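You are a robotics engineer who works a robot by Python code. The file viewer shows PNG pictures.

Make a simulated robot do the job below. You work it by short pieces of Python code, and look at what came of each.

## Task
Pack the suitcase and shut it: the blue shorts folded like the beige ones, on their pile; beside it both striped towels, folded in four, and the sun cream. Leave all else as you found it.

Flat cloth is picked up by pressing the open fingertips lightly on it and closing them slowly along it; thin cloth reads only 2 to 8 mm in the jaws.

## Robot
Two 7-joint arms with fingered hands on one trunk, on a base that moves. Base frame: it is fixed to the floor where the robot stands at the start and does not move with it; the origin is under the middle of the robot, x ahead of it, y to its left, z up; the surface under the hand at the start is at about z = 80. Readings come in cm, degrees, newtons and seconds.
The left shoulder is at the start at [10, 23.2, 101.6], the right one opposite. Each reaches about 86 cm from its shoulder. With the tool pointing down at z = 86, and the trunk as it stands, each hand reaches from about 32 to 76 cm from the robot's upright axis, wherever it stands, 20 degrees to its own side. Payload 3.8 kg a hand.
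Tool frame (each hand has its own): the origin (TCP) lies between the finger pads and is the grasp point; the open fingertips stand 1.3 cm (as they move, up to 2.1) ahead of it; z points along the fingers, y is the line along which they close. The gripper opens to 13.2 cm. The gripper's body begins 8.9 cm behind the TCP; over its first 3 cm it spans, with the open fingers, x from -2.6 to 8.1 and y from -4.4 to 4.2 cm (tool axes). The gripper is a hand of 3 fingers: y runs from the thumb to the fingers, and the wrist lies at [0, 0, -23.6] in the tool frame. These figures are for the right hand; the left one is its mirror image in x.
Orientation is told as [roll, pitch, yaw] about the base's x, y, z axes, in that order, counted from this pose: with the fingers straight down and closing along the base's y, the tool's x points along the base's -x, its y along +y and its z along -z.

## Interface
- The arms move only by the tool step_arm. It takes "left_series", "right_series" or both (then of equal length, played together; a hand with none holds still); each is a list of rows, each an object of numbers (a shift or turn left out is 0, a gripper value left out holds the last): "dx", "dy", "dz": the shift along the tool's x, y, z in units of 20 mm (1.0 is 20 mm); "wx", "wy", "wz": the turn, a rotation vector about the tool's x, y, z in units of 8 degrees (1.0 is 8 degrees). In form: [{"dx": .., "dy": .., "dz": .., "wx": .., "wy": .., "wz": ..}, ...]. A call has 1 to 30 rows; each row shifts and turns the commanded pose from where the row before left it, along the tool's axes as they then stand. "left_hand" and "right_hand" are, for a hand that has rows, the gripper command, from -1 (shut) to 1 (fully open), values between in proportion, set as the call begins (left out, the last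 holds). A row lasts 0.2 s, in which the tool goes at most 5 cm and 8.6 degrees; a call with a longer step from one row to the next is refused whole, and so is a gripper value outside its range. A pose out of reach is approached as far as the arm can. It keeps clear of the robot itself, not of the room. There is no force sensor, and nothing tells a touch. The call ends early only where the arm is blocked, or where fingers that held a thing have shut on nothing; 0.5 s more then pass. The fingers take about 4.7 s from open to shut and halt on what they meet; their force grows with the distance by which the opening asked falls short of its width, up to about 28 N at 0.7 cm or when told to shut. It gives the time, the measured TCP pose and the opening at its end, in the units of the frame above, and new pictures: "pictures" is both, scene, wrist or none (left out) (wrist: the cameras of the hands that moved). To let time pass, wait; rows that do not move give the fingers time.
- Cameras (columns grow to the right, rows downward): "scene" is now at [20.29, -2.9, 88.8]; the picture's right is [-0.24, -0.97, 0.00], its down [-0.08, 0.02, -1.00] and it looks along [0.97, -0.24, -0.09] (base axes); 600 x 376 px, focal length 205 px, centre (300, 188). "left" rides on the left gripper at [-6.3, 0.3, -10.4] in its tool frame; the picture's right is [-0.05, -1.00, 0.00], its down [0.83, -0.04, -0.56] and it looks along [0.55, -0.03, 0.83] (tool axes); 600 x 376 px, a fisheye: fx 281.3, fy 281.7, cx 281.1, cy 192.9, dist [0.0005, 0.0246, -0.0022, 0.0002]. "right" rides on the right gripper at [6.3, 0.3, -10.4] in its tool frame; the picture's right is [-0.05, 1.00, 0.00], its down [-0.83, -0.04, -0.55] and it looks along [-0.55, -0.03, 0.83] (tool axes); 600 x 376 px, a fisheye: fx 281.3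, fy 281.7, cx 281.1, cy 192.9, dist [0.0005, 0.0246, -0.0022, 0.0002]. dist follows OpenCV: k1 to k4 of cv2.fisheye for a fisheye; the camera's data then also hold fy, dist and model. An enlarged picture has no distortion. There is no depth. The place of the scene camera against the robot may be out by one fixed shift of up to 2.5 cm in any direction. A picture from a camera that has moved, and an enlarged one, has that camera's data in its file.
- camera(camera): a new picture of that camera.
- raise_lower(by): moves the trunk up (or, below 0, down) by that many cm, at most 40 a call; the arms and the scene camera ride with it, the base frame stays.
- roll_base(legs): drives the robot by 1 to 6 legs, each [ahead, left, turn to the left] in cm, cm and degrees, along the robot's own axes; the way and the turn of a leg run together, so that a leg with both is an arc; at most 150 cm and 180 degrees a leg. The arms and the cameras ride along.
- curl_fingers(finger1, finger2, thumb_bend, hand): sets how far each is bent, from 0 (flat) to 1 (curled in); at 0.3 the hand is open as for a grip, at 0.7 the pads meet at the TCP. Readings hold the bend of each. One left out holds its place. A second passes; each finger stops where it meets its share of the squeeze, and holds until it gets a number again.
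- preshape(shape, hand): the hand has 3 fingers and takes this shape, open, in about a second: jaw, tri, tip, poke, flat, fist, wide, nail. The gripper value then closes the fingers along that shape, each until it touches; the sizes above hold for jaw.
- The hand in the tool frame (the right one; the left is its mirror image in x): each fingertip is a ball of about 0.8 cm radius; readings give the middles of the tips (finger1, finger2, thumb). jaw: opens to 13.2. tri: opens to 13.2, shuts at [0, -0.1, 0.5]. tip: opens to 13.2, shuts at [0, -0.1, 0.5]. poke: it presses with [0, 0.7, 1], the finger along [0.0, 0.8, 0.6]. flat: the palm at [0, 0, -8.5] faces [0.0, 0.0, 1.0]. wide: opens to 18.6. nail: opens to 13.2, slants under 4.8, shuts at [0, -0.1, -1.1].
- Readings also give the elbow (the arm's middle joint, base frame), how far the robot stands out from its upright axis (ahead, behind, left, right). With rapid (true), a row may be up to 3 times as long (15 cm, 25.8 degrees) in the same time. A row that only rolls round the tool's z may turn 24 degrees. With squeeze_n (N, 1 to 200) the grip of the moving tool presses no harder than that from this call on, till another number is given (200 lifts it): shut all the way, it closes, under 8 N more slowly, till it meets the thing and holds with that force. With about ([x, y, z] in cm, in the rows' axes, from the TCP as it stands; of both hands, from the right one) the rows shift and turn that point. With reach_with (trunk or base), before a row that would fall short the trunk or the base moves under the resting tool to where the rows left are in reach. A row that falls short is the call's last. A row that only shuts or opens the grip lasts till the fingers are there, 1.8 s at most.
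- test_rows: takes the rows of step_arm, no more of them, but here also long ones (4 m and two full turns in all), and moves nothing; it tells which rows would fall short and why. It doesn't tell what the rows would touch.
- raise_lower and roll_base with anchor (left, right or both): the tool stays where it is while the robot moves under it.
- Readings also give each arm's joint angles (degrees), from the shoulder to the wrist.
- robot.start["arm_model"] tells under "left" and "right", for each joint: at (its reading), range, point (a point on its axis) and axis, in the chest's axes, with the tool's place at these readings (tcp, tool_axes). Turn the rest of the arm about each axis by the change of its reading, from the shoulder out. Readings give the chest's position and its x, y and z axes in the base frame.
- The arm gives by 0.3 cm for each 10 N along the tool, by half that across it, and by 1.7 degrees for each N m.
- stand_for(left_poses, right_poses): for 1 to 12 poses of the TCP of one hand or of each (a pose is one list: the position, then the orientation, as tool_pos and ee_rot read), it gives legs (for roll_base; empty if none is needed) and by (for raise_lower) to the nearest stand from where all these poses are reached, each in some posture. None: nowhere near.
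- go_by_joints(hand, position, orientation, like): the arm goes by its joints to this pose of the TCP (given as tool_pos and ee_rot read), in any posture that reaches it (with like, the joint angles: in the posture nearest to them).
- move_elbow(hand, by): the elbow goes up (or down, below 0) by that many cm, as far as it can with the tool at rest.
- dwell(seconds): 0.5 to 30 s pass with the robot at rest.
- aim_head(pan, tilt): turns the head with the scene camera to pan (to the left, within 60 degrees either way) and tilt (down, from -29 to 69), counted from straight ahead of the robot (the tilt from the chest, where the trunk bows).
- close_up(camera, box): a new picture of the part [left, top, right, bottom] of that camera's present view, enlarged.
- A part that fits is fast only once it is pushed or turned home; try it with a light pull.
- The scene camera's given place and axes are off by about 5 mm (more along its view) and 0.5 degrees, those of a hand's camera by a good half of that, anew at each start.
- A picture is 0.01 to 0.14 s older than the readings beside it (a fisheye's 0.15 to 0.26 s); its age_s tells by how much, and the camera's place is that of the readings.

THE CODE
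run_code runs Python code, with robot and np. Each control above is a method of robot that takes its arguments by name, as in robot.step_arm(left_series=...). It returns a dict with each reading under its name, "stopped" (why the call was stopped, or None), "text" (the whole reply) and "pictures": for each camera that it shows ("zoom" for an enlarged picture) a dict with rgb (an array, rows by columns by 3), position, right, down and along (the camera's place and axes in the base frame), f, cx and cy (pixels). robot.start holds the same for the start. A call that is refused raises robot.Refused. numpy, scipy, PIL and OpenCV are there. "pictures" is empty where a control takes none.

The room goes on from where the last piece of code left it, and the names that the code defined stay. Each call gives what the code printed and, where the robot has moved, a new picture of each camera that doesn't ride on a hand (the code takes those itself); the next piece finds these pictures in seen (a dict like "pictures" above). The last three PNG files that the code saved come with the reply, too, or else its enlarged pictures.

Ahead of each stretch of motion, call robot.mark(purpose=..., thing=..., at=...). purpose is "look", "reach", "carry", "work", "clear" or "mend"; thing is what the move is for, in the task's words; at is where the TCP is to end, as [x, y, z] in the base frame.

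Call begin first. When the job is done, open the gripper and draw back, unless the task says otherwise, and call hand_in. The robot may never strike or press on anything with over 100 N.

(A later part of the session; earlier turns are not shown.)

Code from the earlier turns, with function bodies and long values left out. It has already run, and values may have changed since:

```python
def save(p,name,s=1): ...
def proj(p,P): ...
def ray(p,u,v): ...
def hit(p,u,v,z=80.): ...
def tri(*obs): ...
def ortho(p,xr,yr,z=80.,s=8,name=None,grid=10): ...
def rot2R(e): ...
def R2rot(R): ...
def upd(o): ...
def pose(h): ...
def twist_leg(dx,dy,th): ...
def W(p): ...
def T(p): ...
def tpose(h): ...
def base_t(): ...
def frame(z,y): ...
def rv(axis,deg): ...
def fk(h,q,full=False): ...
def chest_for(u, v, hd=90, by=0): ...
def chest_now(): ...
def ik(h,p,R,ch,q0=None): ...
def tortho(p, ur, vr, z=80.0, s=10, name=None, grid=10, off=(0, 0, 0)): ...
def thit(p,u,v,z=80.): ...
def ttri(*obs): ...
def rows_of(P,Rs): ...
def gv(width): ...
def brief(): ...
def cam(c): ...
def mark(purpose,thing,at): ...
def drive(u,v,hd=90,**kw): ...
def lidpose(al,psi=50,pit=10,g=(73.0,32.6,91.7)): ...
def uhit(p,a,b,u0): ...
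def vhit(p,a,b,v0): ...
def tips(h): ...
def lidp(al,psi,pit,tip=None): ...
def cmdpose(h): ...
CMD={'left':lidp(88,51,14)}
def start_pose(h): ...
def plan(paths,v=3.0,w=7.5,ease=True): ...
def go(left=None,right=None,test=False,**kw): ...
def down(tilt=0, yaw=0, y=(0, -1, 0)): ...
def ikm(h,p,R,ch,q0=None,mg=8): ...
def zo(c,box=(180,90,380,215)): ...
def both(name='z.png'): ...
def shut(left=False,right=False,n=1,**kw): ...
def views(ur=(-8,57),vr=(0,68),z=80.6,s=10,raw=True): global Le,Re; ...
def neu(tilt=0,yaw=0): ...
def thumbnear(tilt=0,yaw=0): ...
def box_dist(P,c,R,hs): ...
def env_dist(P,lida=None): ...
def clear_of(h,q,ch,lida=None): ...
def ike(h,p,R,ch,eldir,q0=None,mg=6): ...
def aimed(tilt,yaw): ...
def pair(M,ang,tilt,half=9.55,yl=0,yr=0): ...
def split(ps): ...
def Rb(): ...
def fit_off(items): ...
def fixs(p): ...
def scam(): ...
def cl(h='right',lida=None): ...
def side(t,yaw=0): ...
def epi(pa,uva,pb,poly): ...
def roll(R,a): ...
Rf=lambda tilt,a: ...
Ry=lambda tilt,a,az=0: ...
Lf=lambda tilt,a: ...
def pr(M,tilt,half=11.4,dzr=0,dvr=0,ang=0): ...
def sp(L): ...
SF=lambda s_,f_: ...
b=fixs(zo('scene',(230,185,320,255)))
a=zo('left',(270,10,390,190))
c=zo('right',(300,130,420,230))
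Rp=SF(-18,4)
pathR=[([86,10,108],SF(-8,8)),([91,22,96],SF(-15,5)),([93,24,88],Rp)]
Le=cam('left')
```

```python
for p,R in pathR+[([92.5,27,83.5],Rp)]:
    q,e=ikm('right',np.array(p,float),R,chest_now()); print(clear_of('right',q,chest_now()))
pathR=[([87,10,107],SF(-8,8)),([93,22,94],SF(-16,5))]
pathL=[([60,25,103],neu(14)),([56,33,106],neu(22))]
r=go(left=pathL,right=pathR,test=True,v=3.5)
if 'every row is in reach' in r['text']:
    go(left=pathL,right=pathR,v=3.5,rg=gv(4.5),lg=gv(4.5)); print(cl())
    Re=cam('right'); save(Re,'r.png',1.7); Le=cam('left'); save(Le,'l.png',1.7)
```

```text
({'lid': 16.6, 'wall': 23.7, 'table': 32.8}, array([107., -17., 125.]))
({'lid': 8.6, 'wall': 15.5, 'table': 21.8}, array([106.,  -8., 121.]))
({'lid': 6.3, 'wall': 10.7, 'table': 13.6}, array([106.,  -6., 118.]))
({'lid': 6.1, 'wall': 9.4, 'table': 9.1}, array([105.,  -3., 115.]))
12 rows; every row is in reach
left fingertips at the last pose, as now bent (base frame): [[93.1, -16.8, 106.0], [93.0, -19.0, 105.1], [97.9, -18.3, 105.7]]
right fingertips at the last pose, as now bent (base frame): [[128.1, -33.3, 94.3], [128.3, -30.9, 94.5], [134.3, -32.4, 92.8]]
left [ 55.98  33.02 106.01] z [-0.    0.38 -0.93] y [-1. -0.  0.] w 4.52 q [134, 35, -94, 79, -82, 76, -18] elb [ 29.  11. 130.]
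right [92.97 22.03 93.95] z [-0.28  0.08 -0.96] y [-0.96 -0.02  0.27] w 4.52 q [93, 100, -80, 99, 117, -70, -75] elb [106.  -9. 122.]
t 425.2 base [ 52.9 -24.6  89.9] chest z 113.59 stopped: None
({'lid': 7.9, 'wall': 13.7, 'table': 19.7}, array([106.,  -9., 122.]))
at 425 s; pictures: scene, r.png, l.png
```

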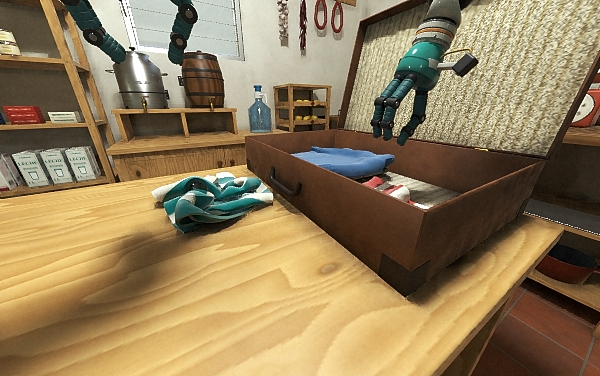

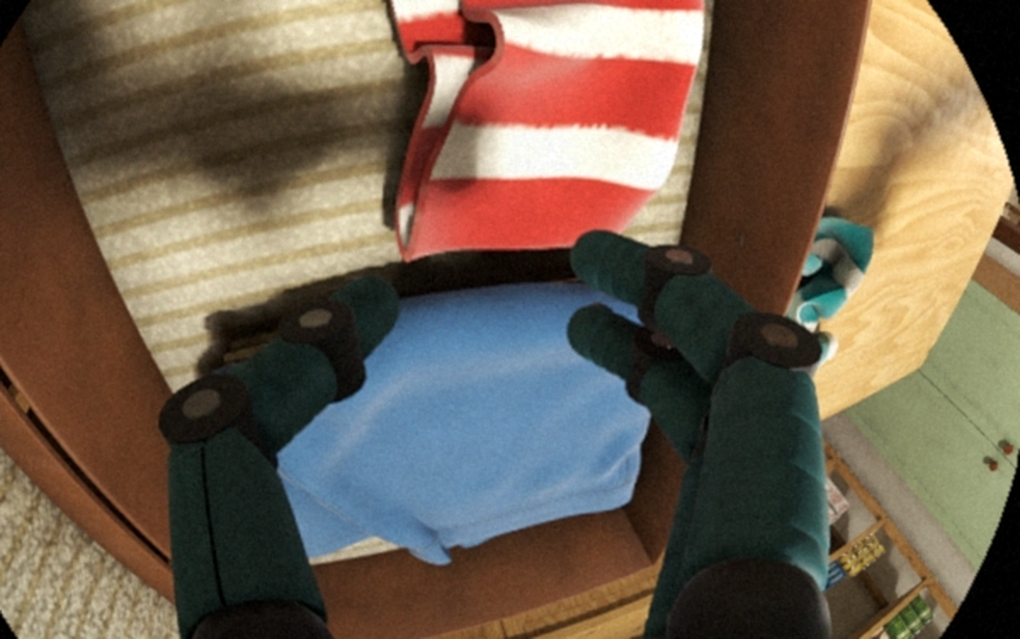

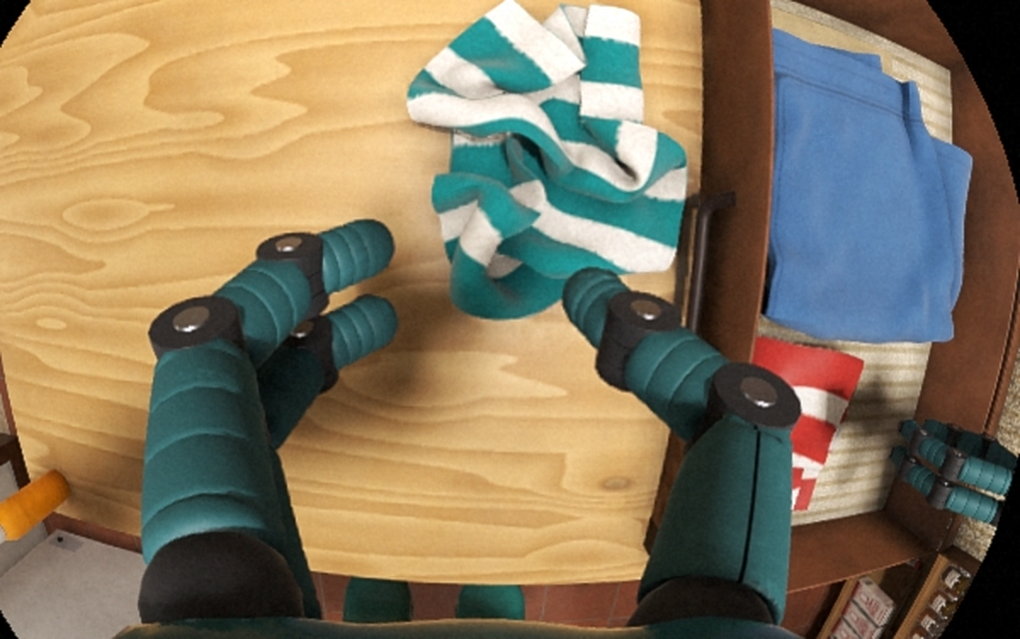

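```python
c=zo('right',(190,0,330,170)); save(c,'r.png',1.4)
tortho(Re,(78,104),(8,36),z=83,s=28,name='o.png',grid=2)
print(ttri((a,603/1.4,118/1.4),(Re,408/1.7,260/1.7)))
```

```text
(array([93.91, 25.6 , 85.25]), [0.41, 0.41])
at 425 s; pictures: r.png, o.png
```

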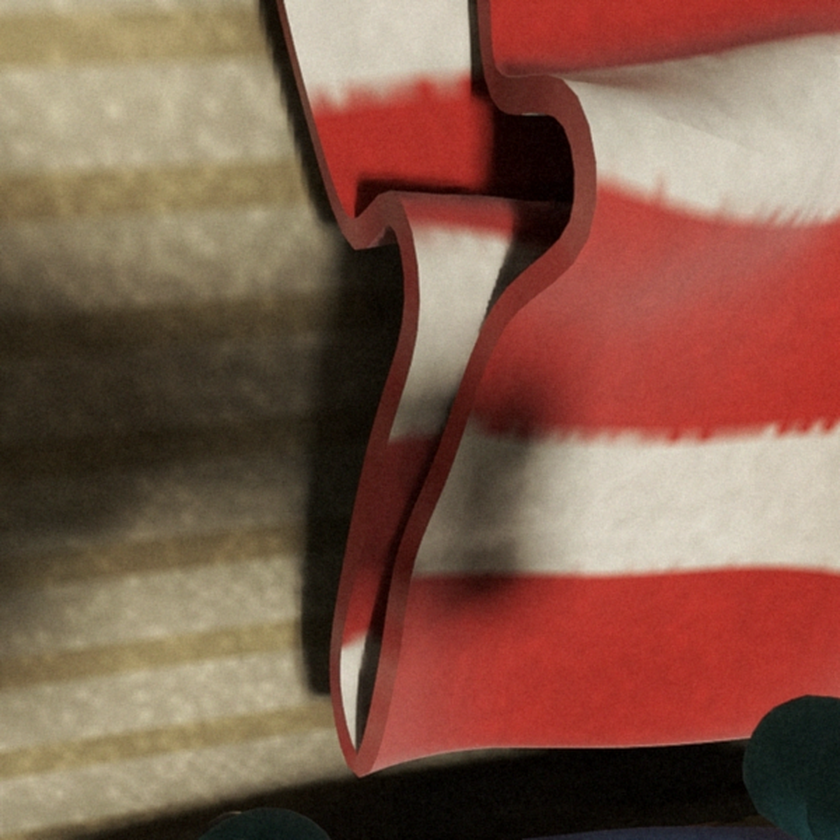

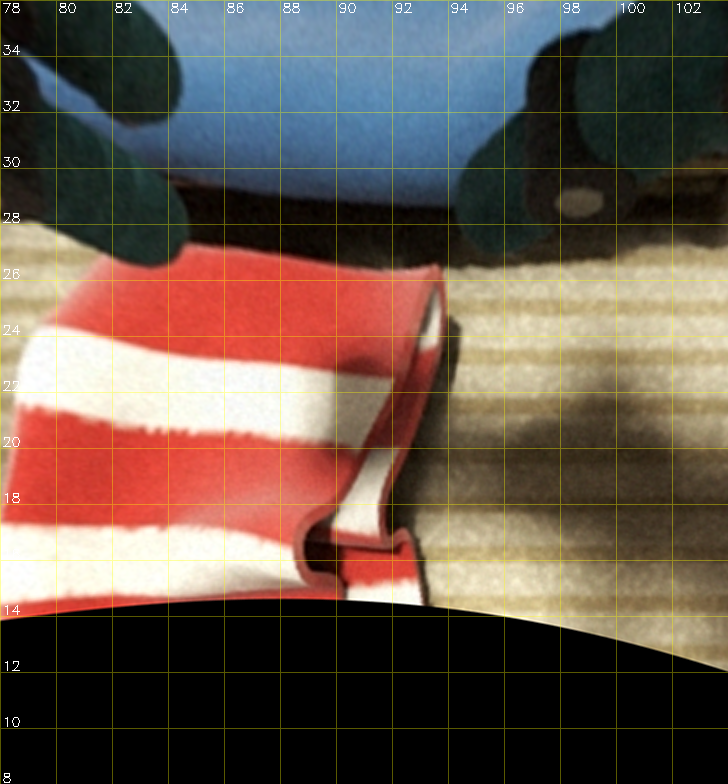

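```python
Rp=SF(-22,0)
mark('mend','red striped towel',[90.2,23.8,82.7])
go(right=[([92.3,23.7,86.5],Rp),([91.9,23.7,83.3],Rp)],v=[2.5,1.3],rg=gv(5)); print(cl())
go(right=[([90.3,23.7,82.6],Rp)],rg=-1,v=0.25,quiet=True)
o=shut(right=True); brief()
go(right=[([90.5,24.2,85],Rp)],v=1.0)
c=zo('right',(170,0,400,250)); save(c,'r.png',1.4)
a2=zo('left',(430,180,560,310)); save(a2,'l.png',1.2)
```

```text
left [ 55.98  33.02 106.  ] z [-0.    0.38 -0.93] y [-1. -0.  0.] w 4.52 q [134, 35, -95, 79, -81, 75, -18] elb [ 29.  11. 130.]
right [91.91 23.69 83.31] z [-0.37 -0.   -0.93] y [-0.93  0.    0.37] w 4.9 q [85, 88, -87, 86, 124, -62, -86] elb [105.  -3. 117.]
t 426.8 base [ 52.9 -24.6  89.9] chest z 113.65 stopped: None
({'lid': 6.2, 'wall': 9.1, 'table': 8.7}, array([105.,  -3., 117.]))
left [ 55.95  32.98 106.  ] z [-0.    0.38 -0.93] y [-1. -0.  0.] w 4.52 q [134, 35, -95, 79, -81, 75, -18] elb [ 29.  11. 130.]
right [90.24 23.75 82.84] z [-0.37  0.   -0.93] y [-0.93 -0.    0.37] w 1.1 q [87, 87, -89, 88, 124, -60, -84] elb [105.  -3. 117.]
t 429.4 base [ 52.9 -24.6  89.9] chest z 113.65 stopped: None
left [ 55.98  33.01 106.03] z [-0.    0.38 -0.93] y [-1. -0.  0.] w 4.52 q [134, 35, -95, 79, -81, 75, -18] elb [ 29.  11. 130.]
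right [90.52 24.19 85.04] z [-0.37 -0.   -0.93] y [-0.93 -0.    0.37] w 1.03 q [88, 88, -88, 88, 124, -63, -83] elb [105.  -3. 118.]
t 430.8 base [ 52.9 -24.6  89.9] chest z 113.64 stopped: None
at 431 s; pictures: scene, r.png, l.png
```

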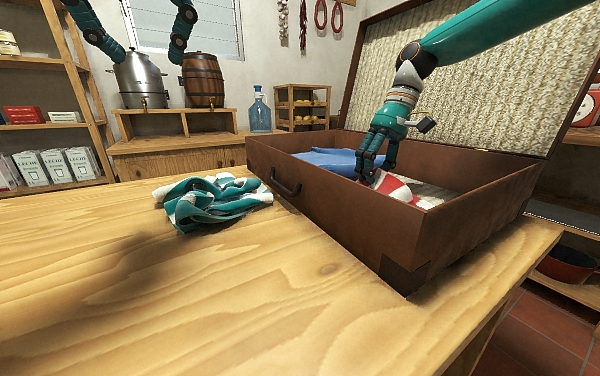

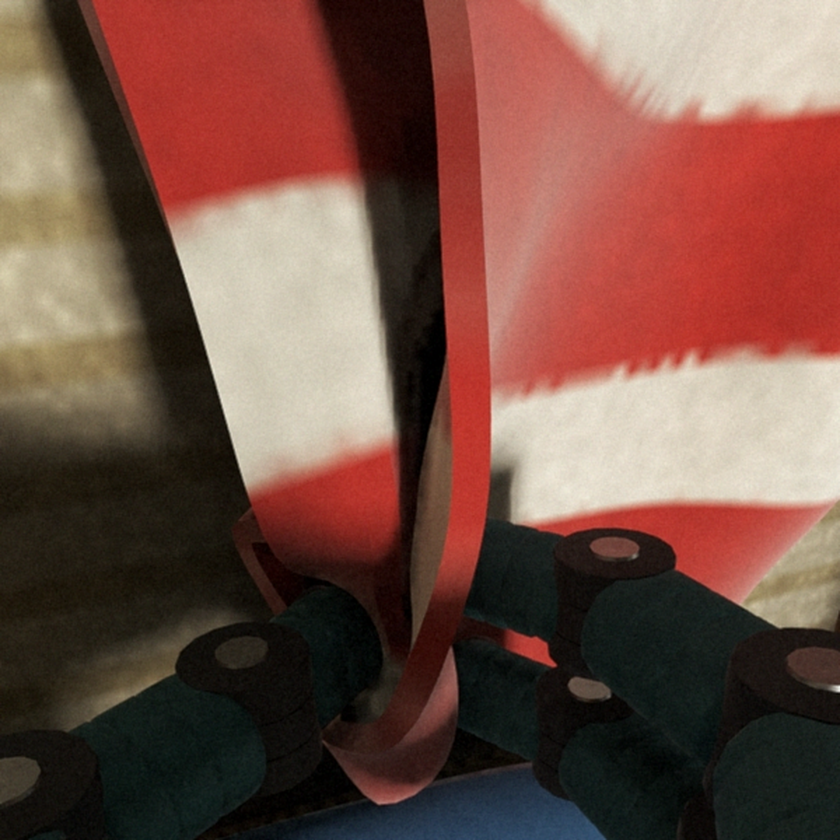

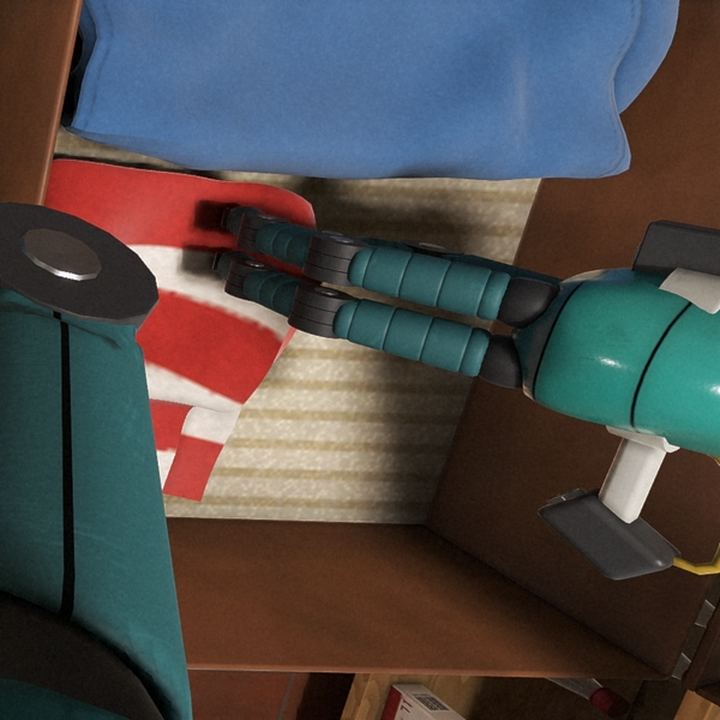

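```python
Rp2=rv([0,0,1],8)@SF(-25,0)
go(right=[([89.7,26.7,84.6],Rp2),([89.8,26.5,83.2],Rp2)],v=0.9)
c=zo('right',(170,0,400,250)); save(c,'r.png',1.2)
a2=zo('left',(430,180,560,310)); save(a2,'l.png',1.2)
b=fixs(zo('scene',(330,130,450,220))); save(b,'s.png',1.5)
```

```text
left [ 55.98  33.   106.05] z [-0.    0.38 -0.93] y [-1. -0.  0.] w 4.52 q [134, 35, -95, 79, -81, 75, -18] elb [ 29.  11. 130.]
right [89.88 26.51 83.33] z [-0.42 -0.06 -0.91] y [-0.9  -0.12  0.42] w 1.03 q [86, 80, -85, 76, 127, -68, -95] elb [103.   0. 115.]
t 432.3 base [ 52.9 -24.6  89.9] chest z 113.65 stopped: None
at 433 s; pictures: scene, r.png, l.png, s.png
```

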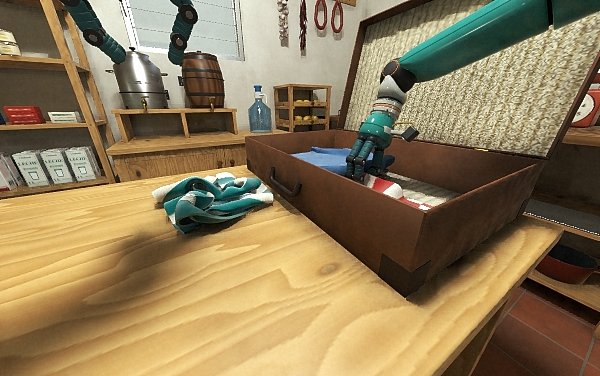

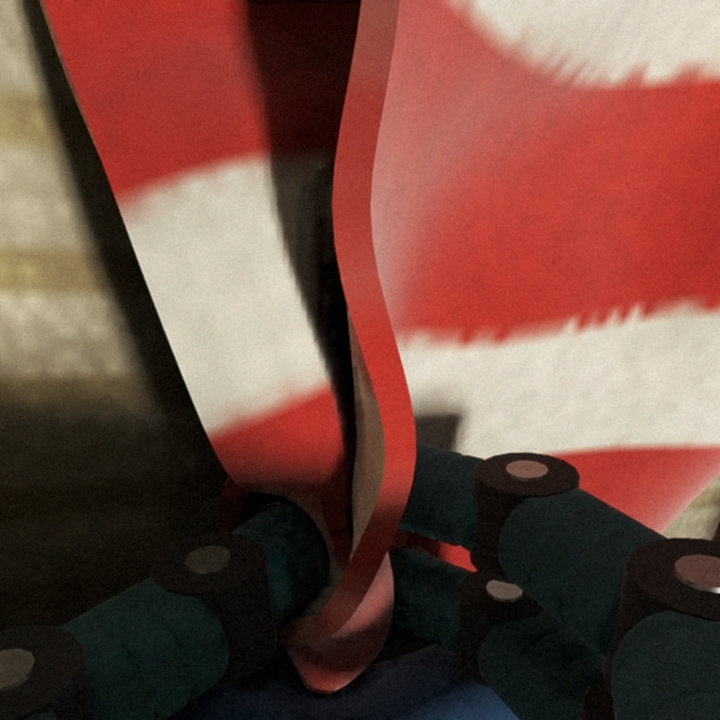

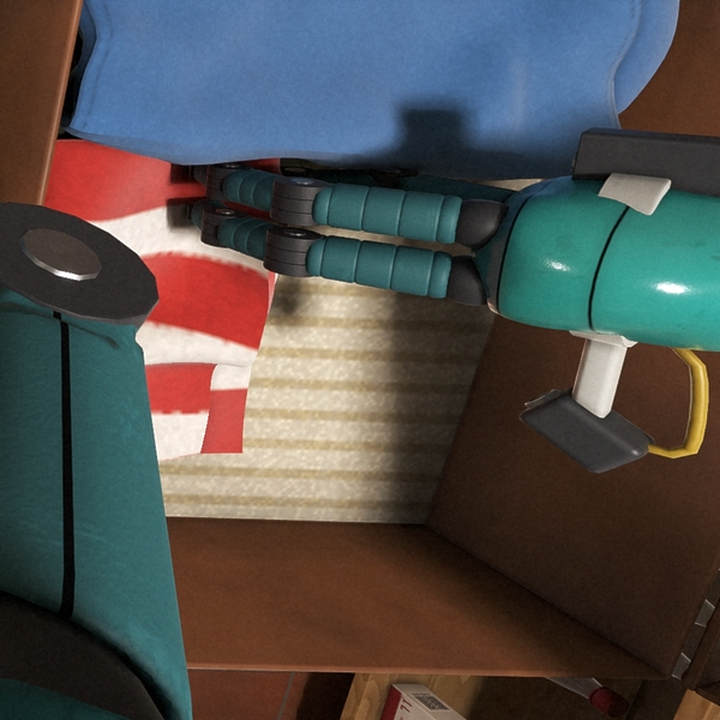

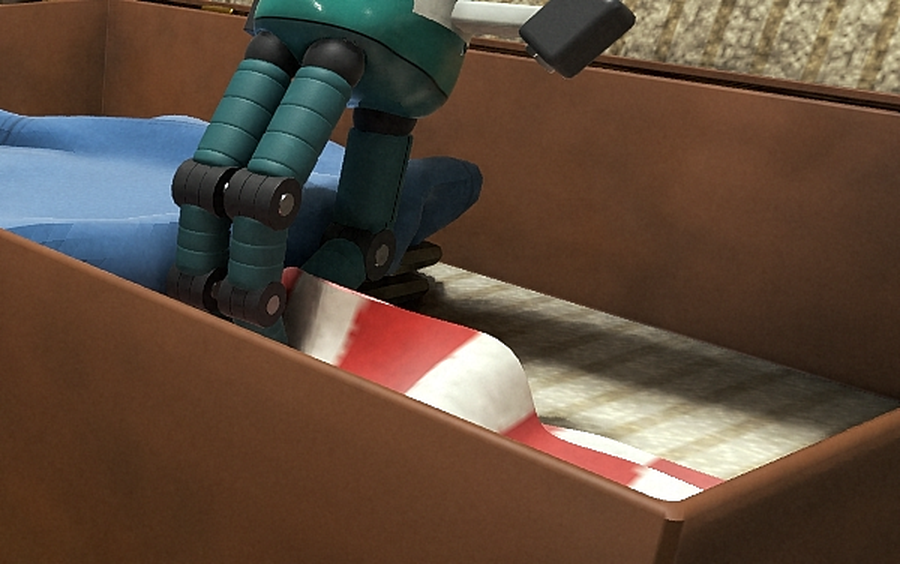

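```python
for n,px in [('top corner',(203,452)),('2nd corner',(243,452)),('2nd w',(246,391)),('shoulder',(252,362))]:
    print(n,thit(a2,px[0]/1.2,px[1]/1.2,82.2), thit(a2,px[0]/1.2,px[1]/1.2,84))
print(thit(a2,427/1.2,523/1.2,80.7))
Le=cam('left'); Re=cam('right'); save(Re,'r.png',1.7)
a3=zo('left',(440,200,510,290)); save(a3,'l.png',1.3)
```

```text
top corner [92.97 11.25 82.2 ] [91.09 12.43 84.  ]
2nd corner [95.3  11.33 82.2 ] [93.31 12.51 84.  ]
2nd w [94.56 15.15 82.2 ] [92.6  16.14 84.  ]
shoulder [94.47 16.92 82.2 ] [92.52 17.82 84.  ]
[109.64   5.92  80.7 ]
at 433 s; pictures: r.png, l.png
```

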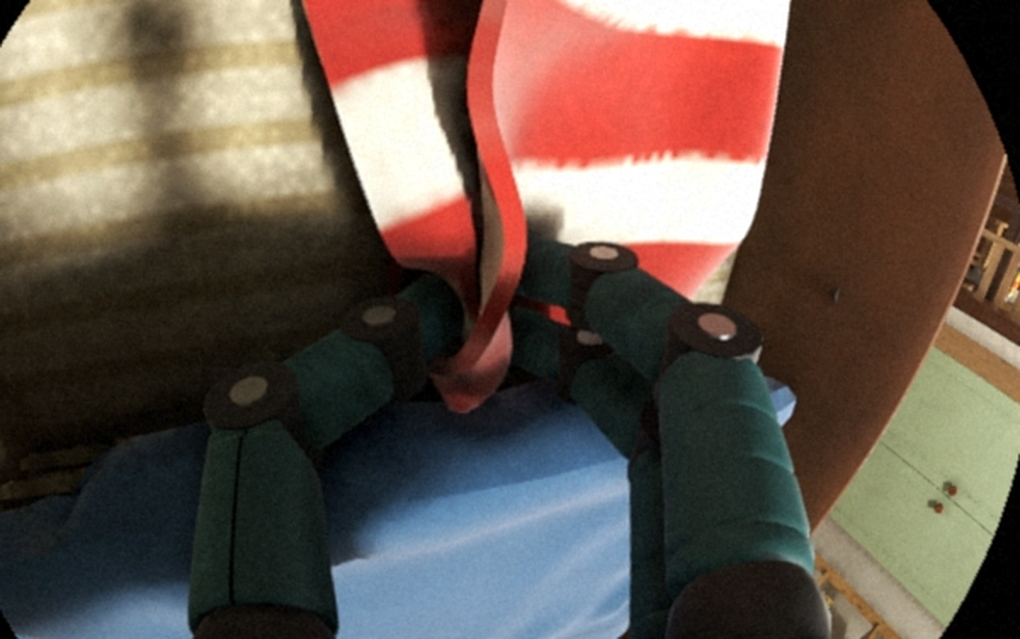

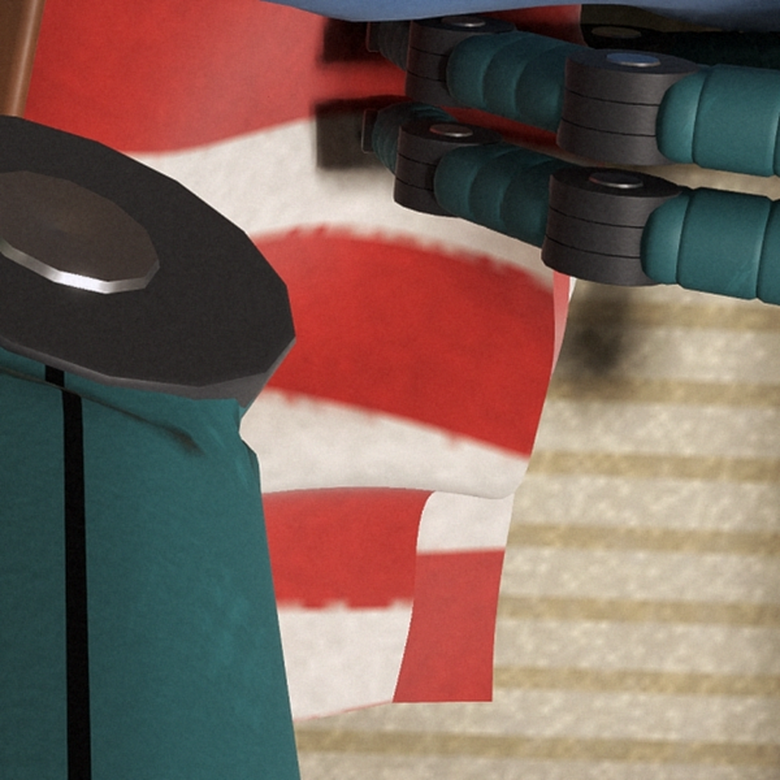

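```python
mark('clear','red striped towel',[93,22,94])
go(right=[([90.8,25.6,84.2],Rp2)],rg=gv(5),v=0.2,quiet=True)
go(right=[([93.5,25,85.5],Rp2),([94,22.5,93],SF(-18,-2))],v=[1.0,2.2])
Re=cam('right'); save(Re,'r.png',1.7)
a2=zo('left',(430,180,560,310)); save(a2,'l.png',1.2)
b=fixs(zo('scene',(330,130,450,220))); save(b,'s.png',1.5)
```

```text
left [ 55.98  33.02 106.02] z [-0.    0.38 -0.93] y [-1. -0.  0.] w 4.52 q [134, 35, -95, 79, -81, 75, -18] elb [ 29.  11. 130.]
right [94.   22.51 93.05] z [-0.31 -0.03 -0.95] y [-0.95  0.01  0.31] w 5.08 q [94, 94, -84, 89, 121, -76, -80] elb [106.  -6. 121.]
t 437.2 base [ 52.9 -24.6  89.9] chest z 113.66 stopped: None
at 437 s; pictures: scene, r.png, l.png, s.png
```

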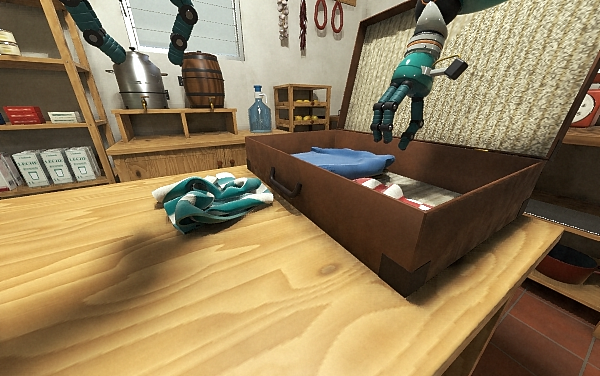

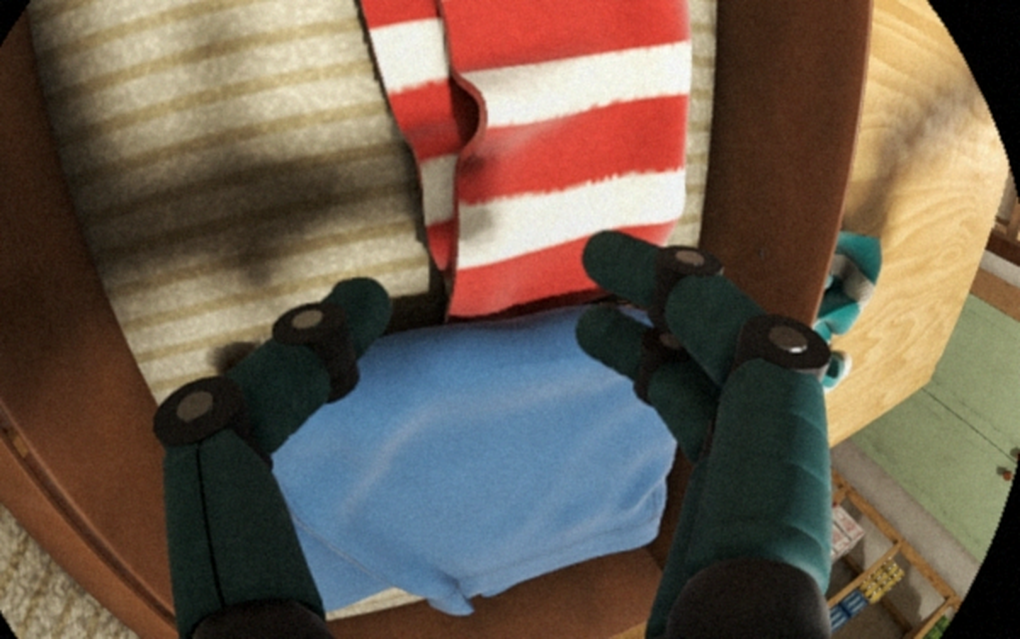

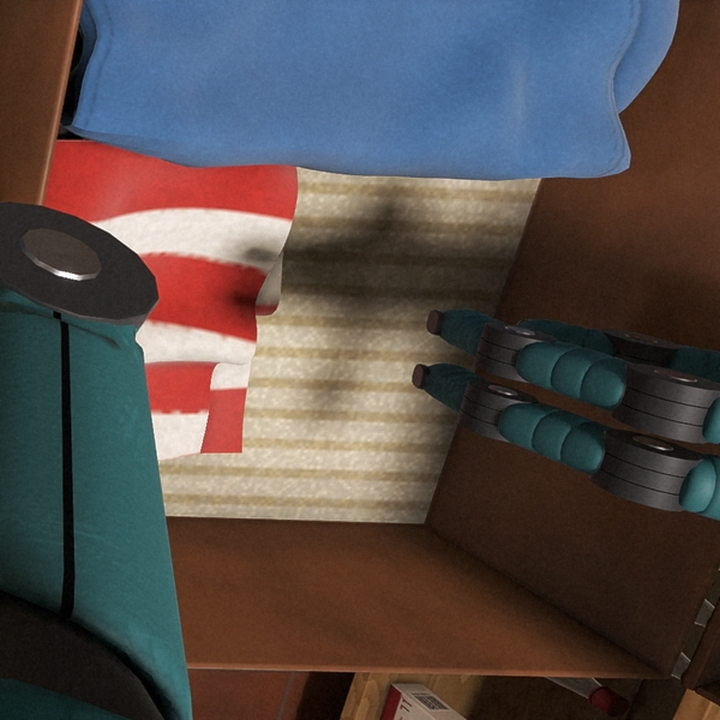

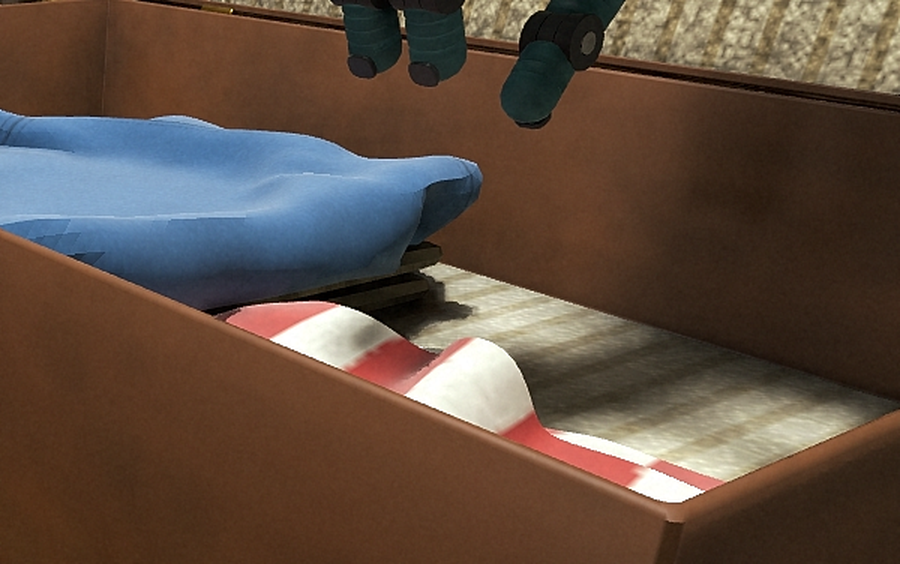

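```python
Rs=SF(-3,-10)
pathR=[([89,15,88],Rs),([88.6,14,83.6],Rs)]
r=go(right=pathR+[([88.8,11,83.6],Rs)],test=True,v=2)
if 'every row is in reach' in r['text']:
    mark('mend','red striped towel',[88.8,11,83.6])
    go(right=pathR,v=[1.6,1.0],rg=gv(0.8)); print(cl())
    a2=zo('left',(430,200,530,310)); save(a2,'l.png',1.2)
    b=fixs(zo('scene',(350,130,470,220))); save(b,'s.png',1.5)
    Re=cam('right'); save(Re,'r.png',1.5)
```

```text
10 rows; every row is in reach
right fingertips at the last pose, as now bent (base frame): [[122.8, -43.8, 83.5], [123.1, -41.5, 83.1], [129.6, -43.3, 83.0]]
left [ 55.97  33.01 106.04] z [-0.    0.38 -0.93] y [-1. -0.  0.] w 4.52 q [134, 35, -95, 79, -81, 75, -18] elb [ 29.  11. 130.]
right [88.61 13.99 83.63] z [-0.05 -0.18 -0.98] y [-1.    0.01  0.05] w 0.92 q [92, 91, -91, 112, 101, -71, -52] elb [105.  -4. 119.]
t 440.1 base [ 52.9 -24.6  89.9] chest z 113.67 stopped: None
({'lid': 8.6, 'wall': 4.1, 'table': 9.7}, array([105.,  -4., 119.]))
at 440 s; pictures: scene, l.png, s.png, r.png
```

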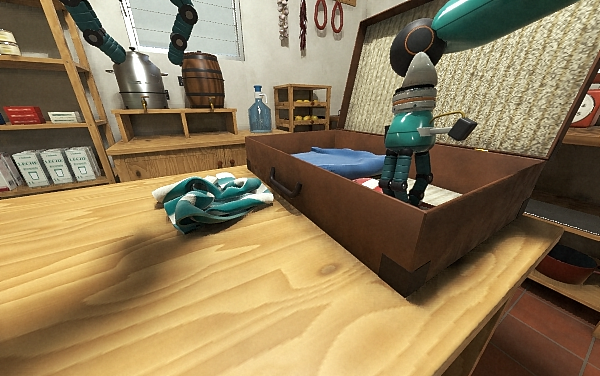

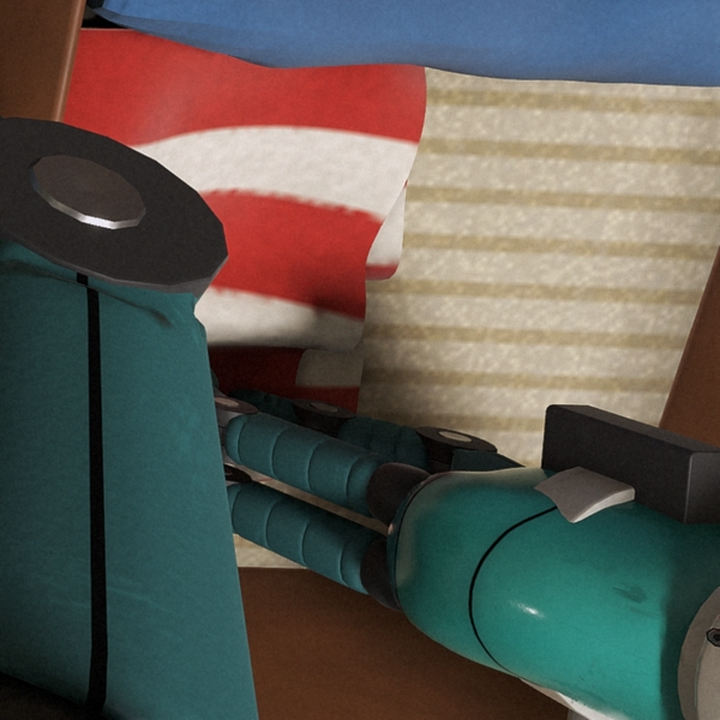

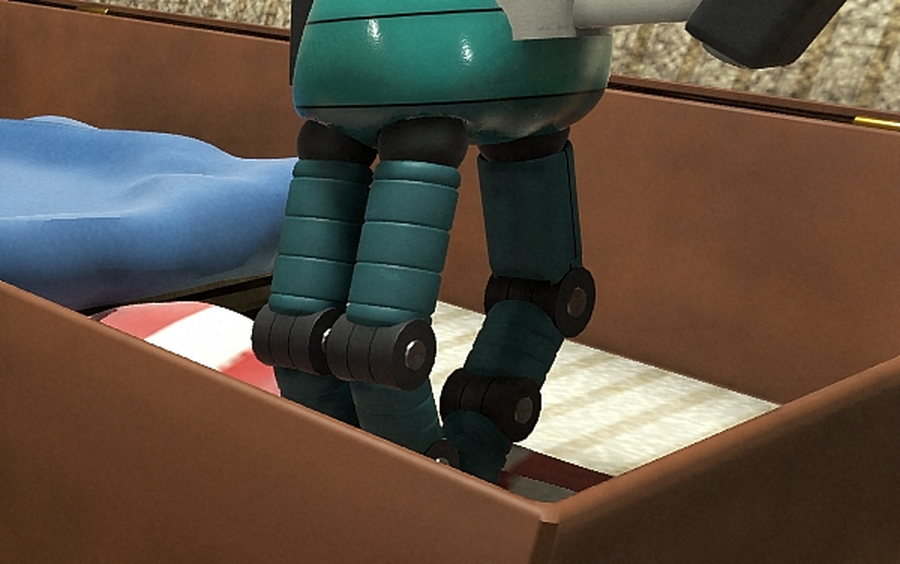

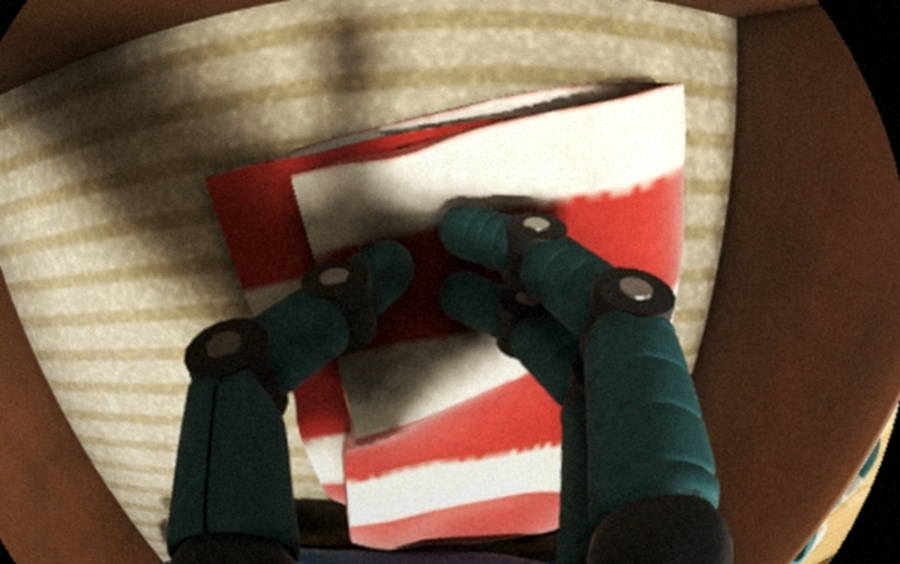

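```python
go(right=[([88.6,13.9,83.2],Rs),([89,11.2,83.2],Rs)],v=[0.4,0.7])
mark('clear','red striped towel',[90,17,95])
go(right=[([89.2,11.2,86],Rs),([91,17,95],SF(-12,-4))],v=[1.5,2.5],rg=gv(4.5))
a2=zo('left',(430,180,560,310)); save(a2,'l.png',1.2)
b=fixs(zo('scene',(330,130,450,220))); save(b,'s.png',1.5)
Re=cam('right'); save(Re,'r.png',1.5)
```

```text
left [ 55.97  33.01 106.02] z [-0.    0.38 -0.93] y [-1. -0.  0.] w 4.52 q [134, 35, -95, 79, -81, 75, -18] elb [ 29.  11. 130.]
right [88.96 11.33 83.34] z [-0.05 -0.17 -0.98] y [-1.    0.01  0.05] w 0.79 q [90, 95, -91, 118, 100, -70, -51] elb [106.  -6. 120.]
t 441.8 base [ 52.9 -24.6  89.9] chest z 113.67 stopped: None
left [ 55.98  33.01 106.04] z [-0.    0.38 -0.93] y [-1. -0.  0.] w 4.52 q [134, 35, -95, 79, -81, 75, -18] elb [ 29.  11. 130.]
right [91.04 17.06 95.02] z [-0.21 -0.07 -0.98] y [-0.98  0.01  0.21] w 4.57 q [96, 101, -81, 106, 116, -79, -66] elb [106.  -9. 122.]
t 444.2 base [ 52.9 -24.6  89.9] chest z 113.67 stopped: None
at 444 s; pictures: scene, l.png, s.png, r.png
```

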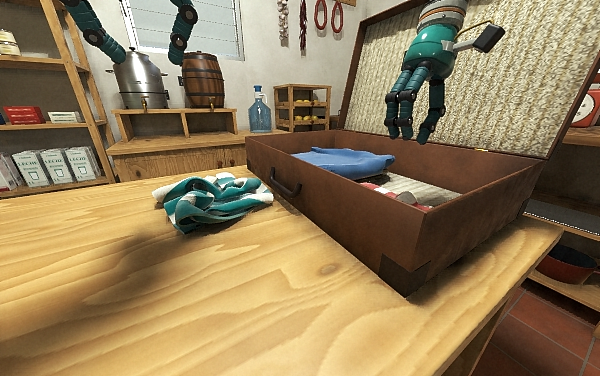

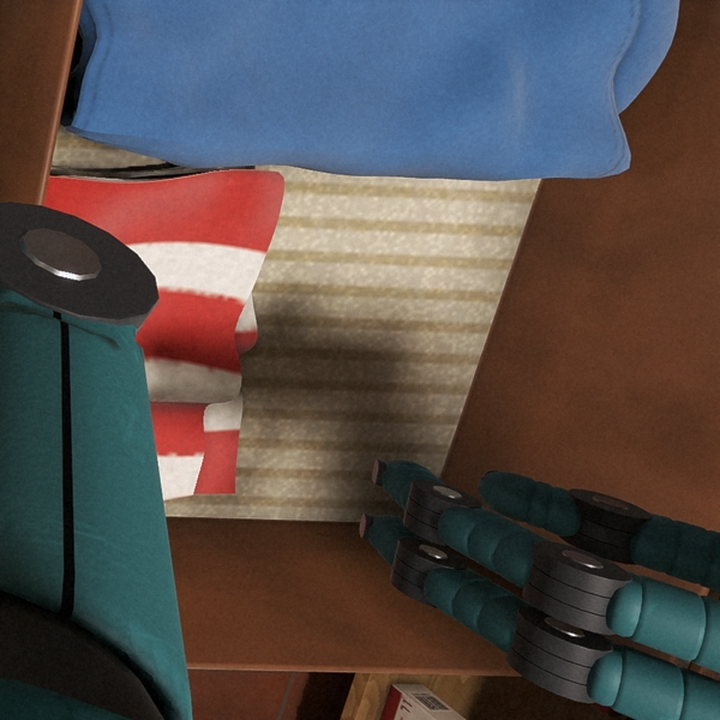

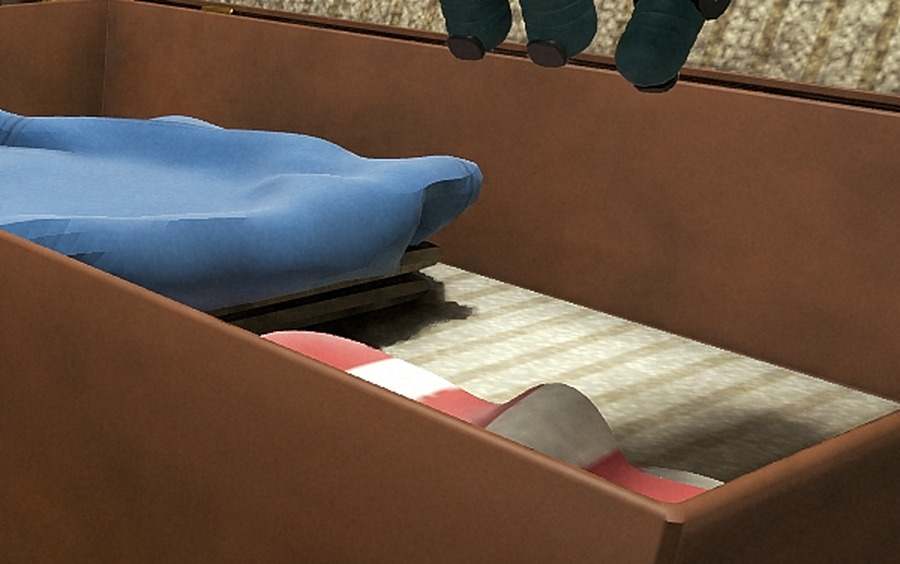

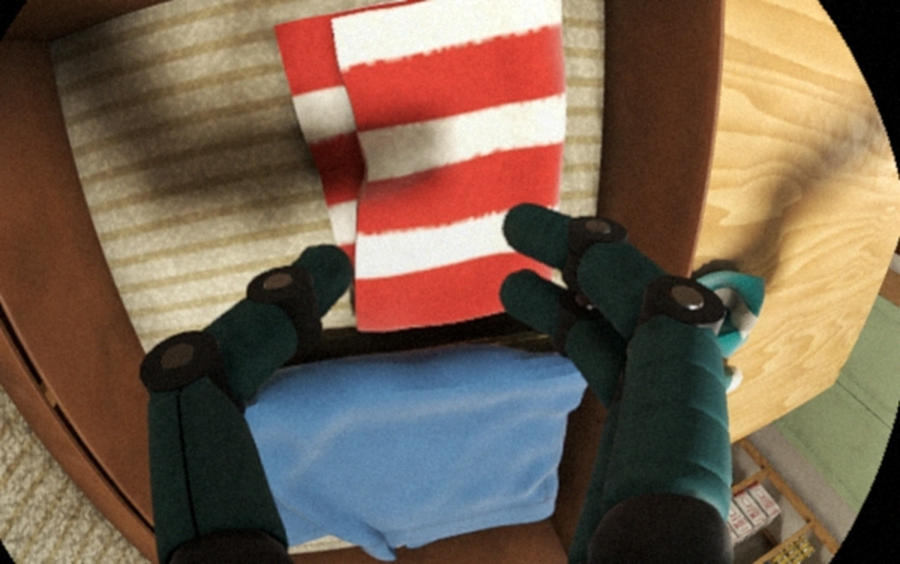

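```python
Le=cam('left'); tortho(Le,(44,78),(24,60),z=81,s=26,name='o.png',grid=2)
a=zo('left',(225,0,425,200)); save(a,'l.png',1.6)
b=fixs(zo('scene',(140,160,290,245))); save(b,'s.png',1.9)
```

```text
at 444 s; pictures: o.png, l.png, s.png
```

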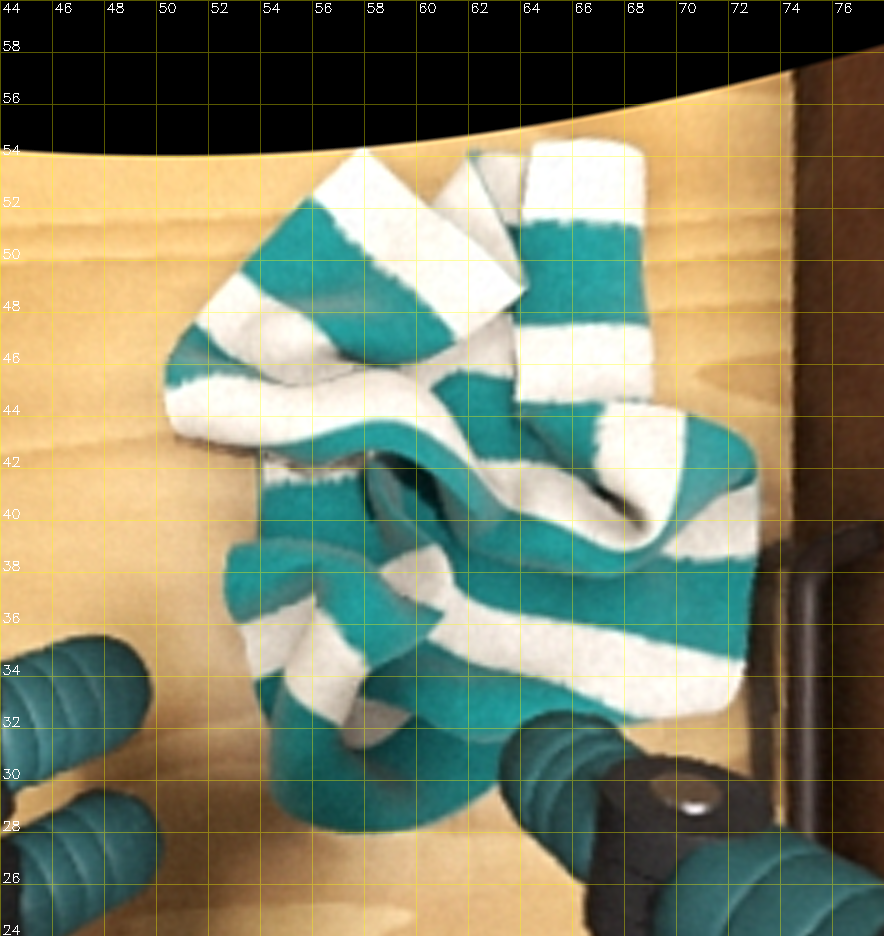

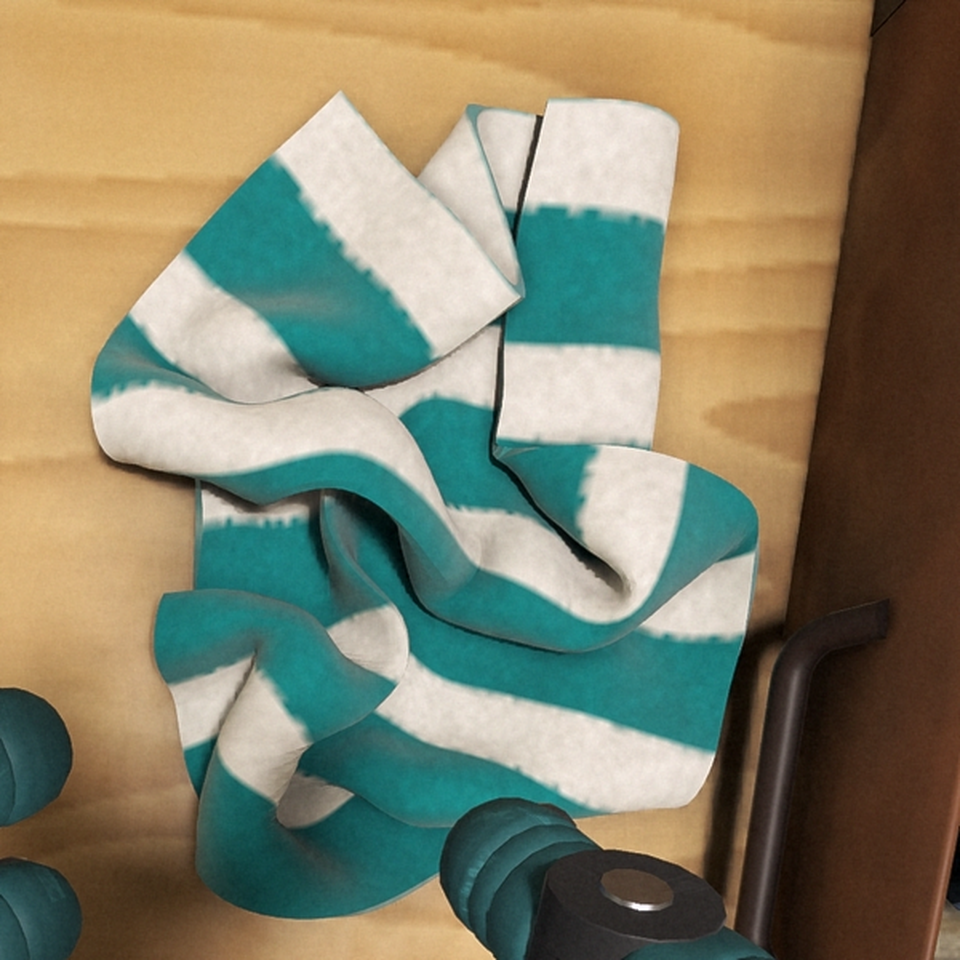

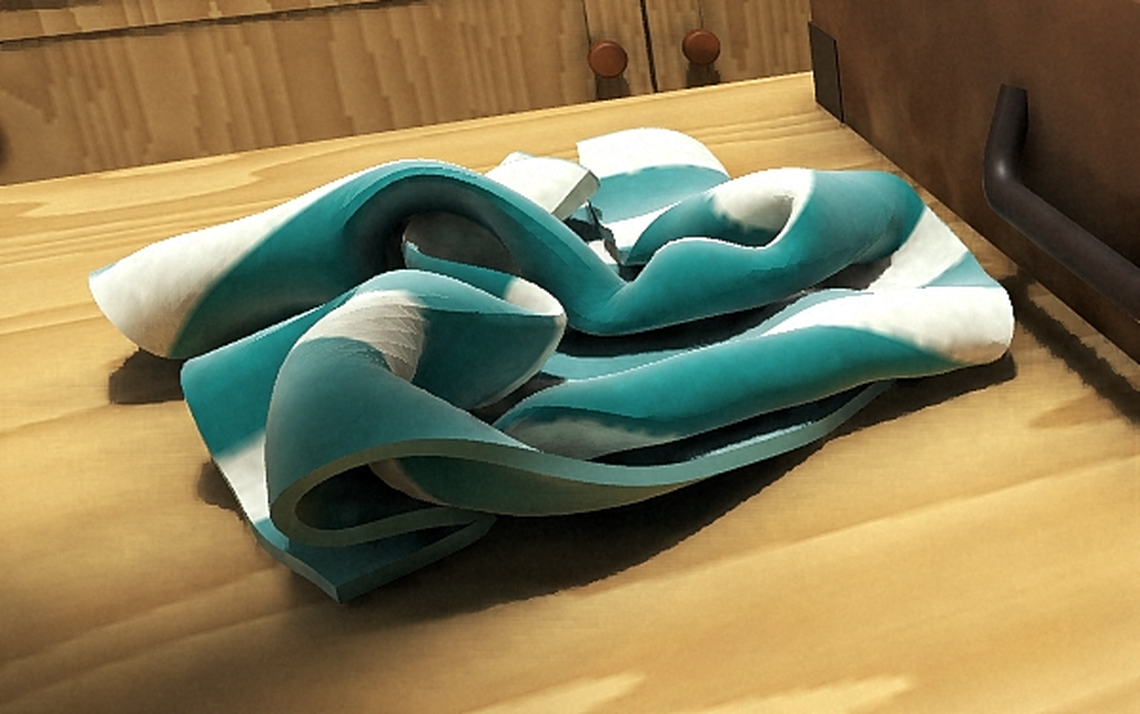

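```python
Rg=aimed(25,14)
pathR=[([82,19,99],Lf(5,65)),([70,22,97],Lf(15,35)),([64,26,89],Rg)]
pathL=[([50,31,103],Lf(20,60)),([44,29,100],Lf(17,25)),([41,27,97],aimed(15,0))]
r=go(left=pathL,right=pathR,test=True,v=3.5)
if 'every row is in reach' in r['text']:
    mark('reach','green striped towel',[64,31,83])
    go(left=pathL,right=pathR,v=3.5,rg=gv(3.2))
    Re=cam('right'); save(Re,'r.png',1.7); tortho(Re,(50,76),(22,44),z=81.5,s=34,name='o.png',grid=2)
    b2=fixs(zo('scene',(160,185,290,245))); save(b2,'s.png',1.9)
```

```text
14 rows; every row is in reach
left fingertips at the last pose, as now bent (base frame): [[81.4, -20.0, 97.2], [79.0, -19.9, 97.3], [79.7, -26.0, 95.8]]
right fingertips at the last pose, as now bent (base frame): [[101.1, -23.2, 89.8], [103.5, -22.8, 89.8], [103.2, -28.6, 87.3]]
left [40.97 27.02 96.98] z [-0.    0.26 -0.97] y [0.   0.97 0.26] w 4.52 q [124, 60, -96, 109, -87, 71, -106] elb [ 15.   8. 126.]
right [64.08 26.01 88.98] z [-0.1   0.41 -0.91] y [-0.22  0.88  0.42] w 3.11 q [103, 62, -86, 120, 65, -67, 74] elb [ 94.   8. 118.]
t 447.6 base [ 52.9 -24.6  89.9] chest z 113.56 stopped: None
at 448 s; pictures: scene, r.png, o.png, s.png
```

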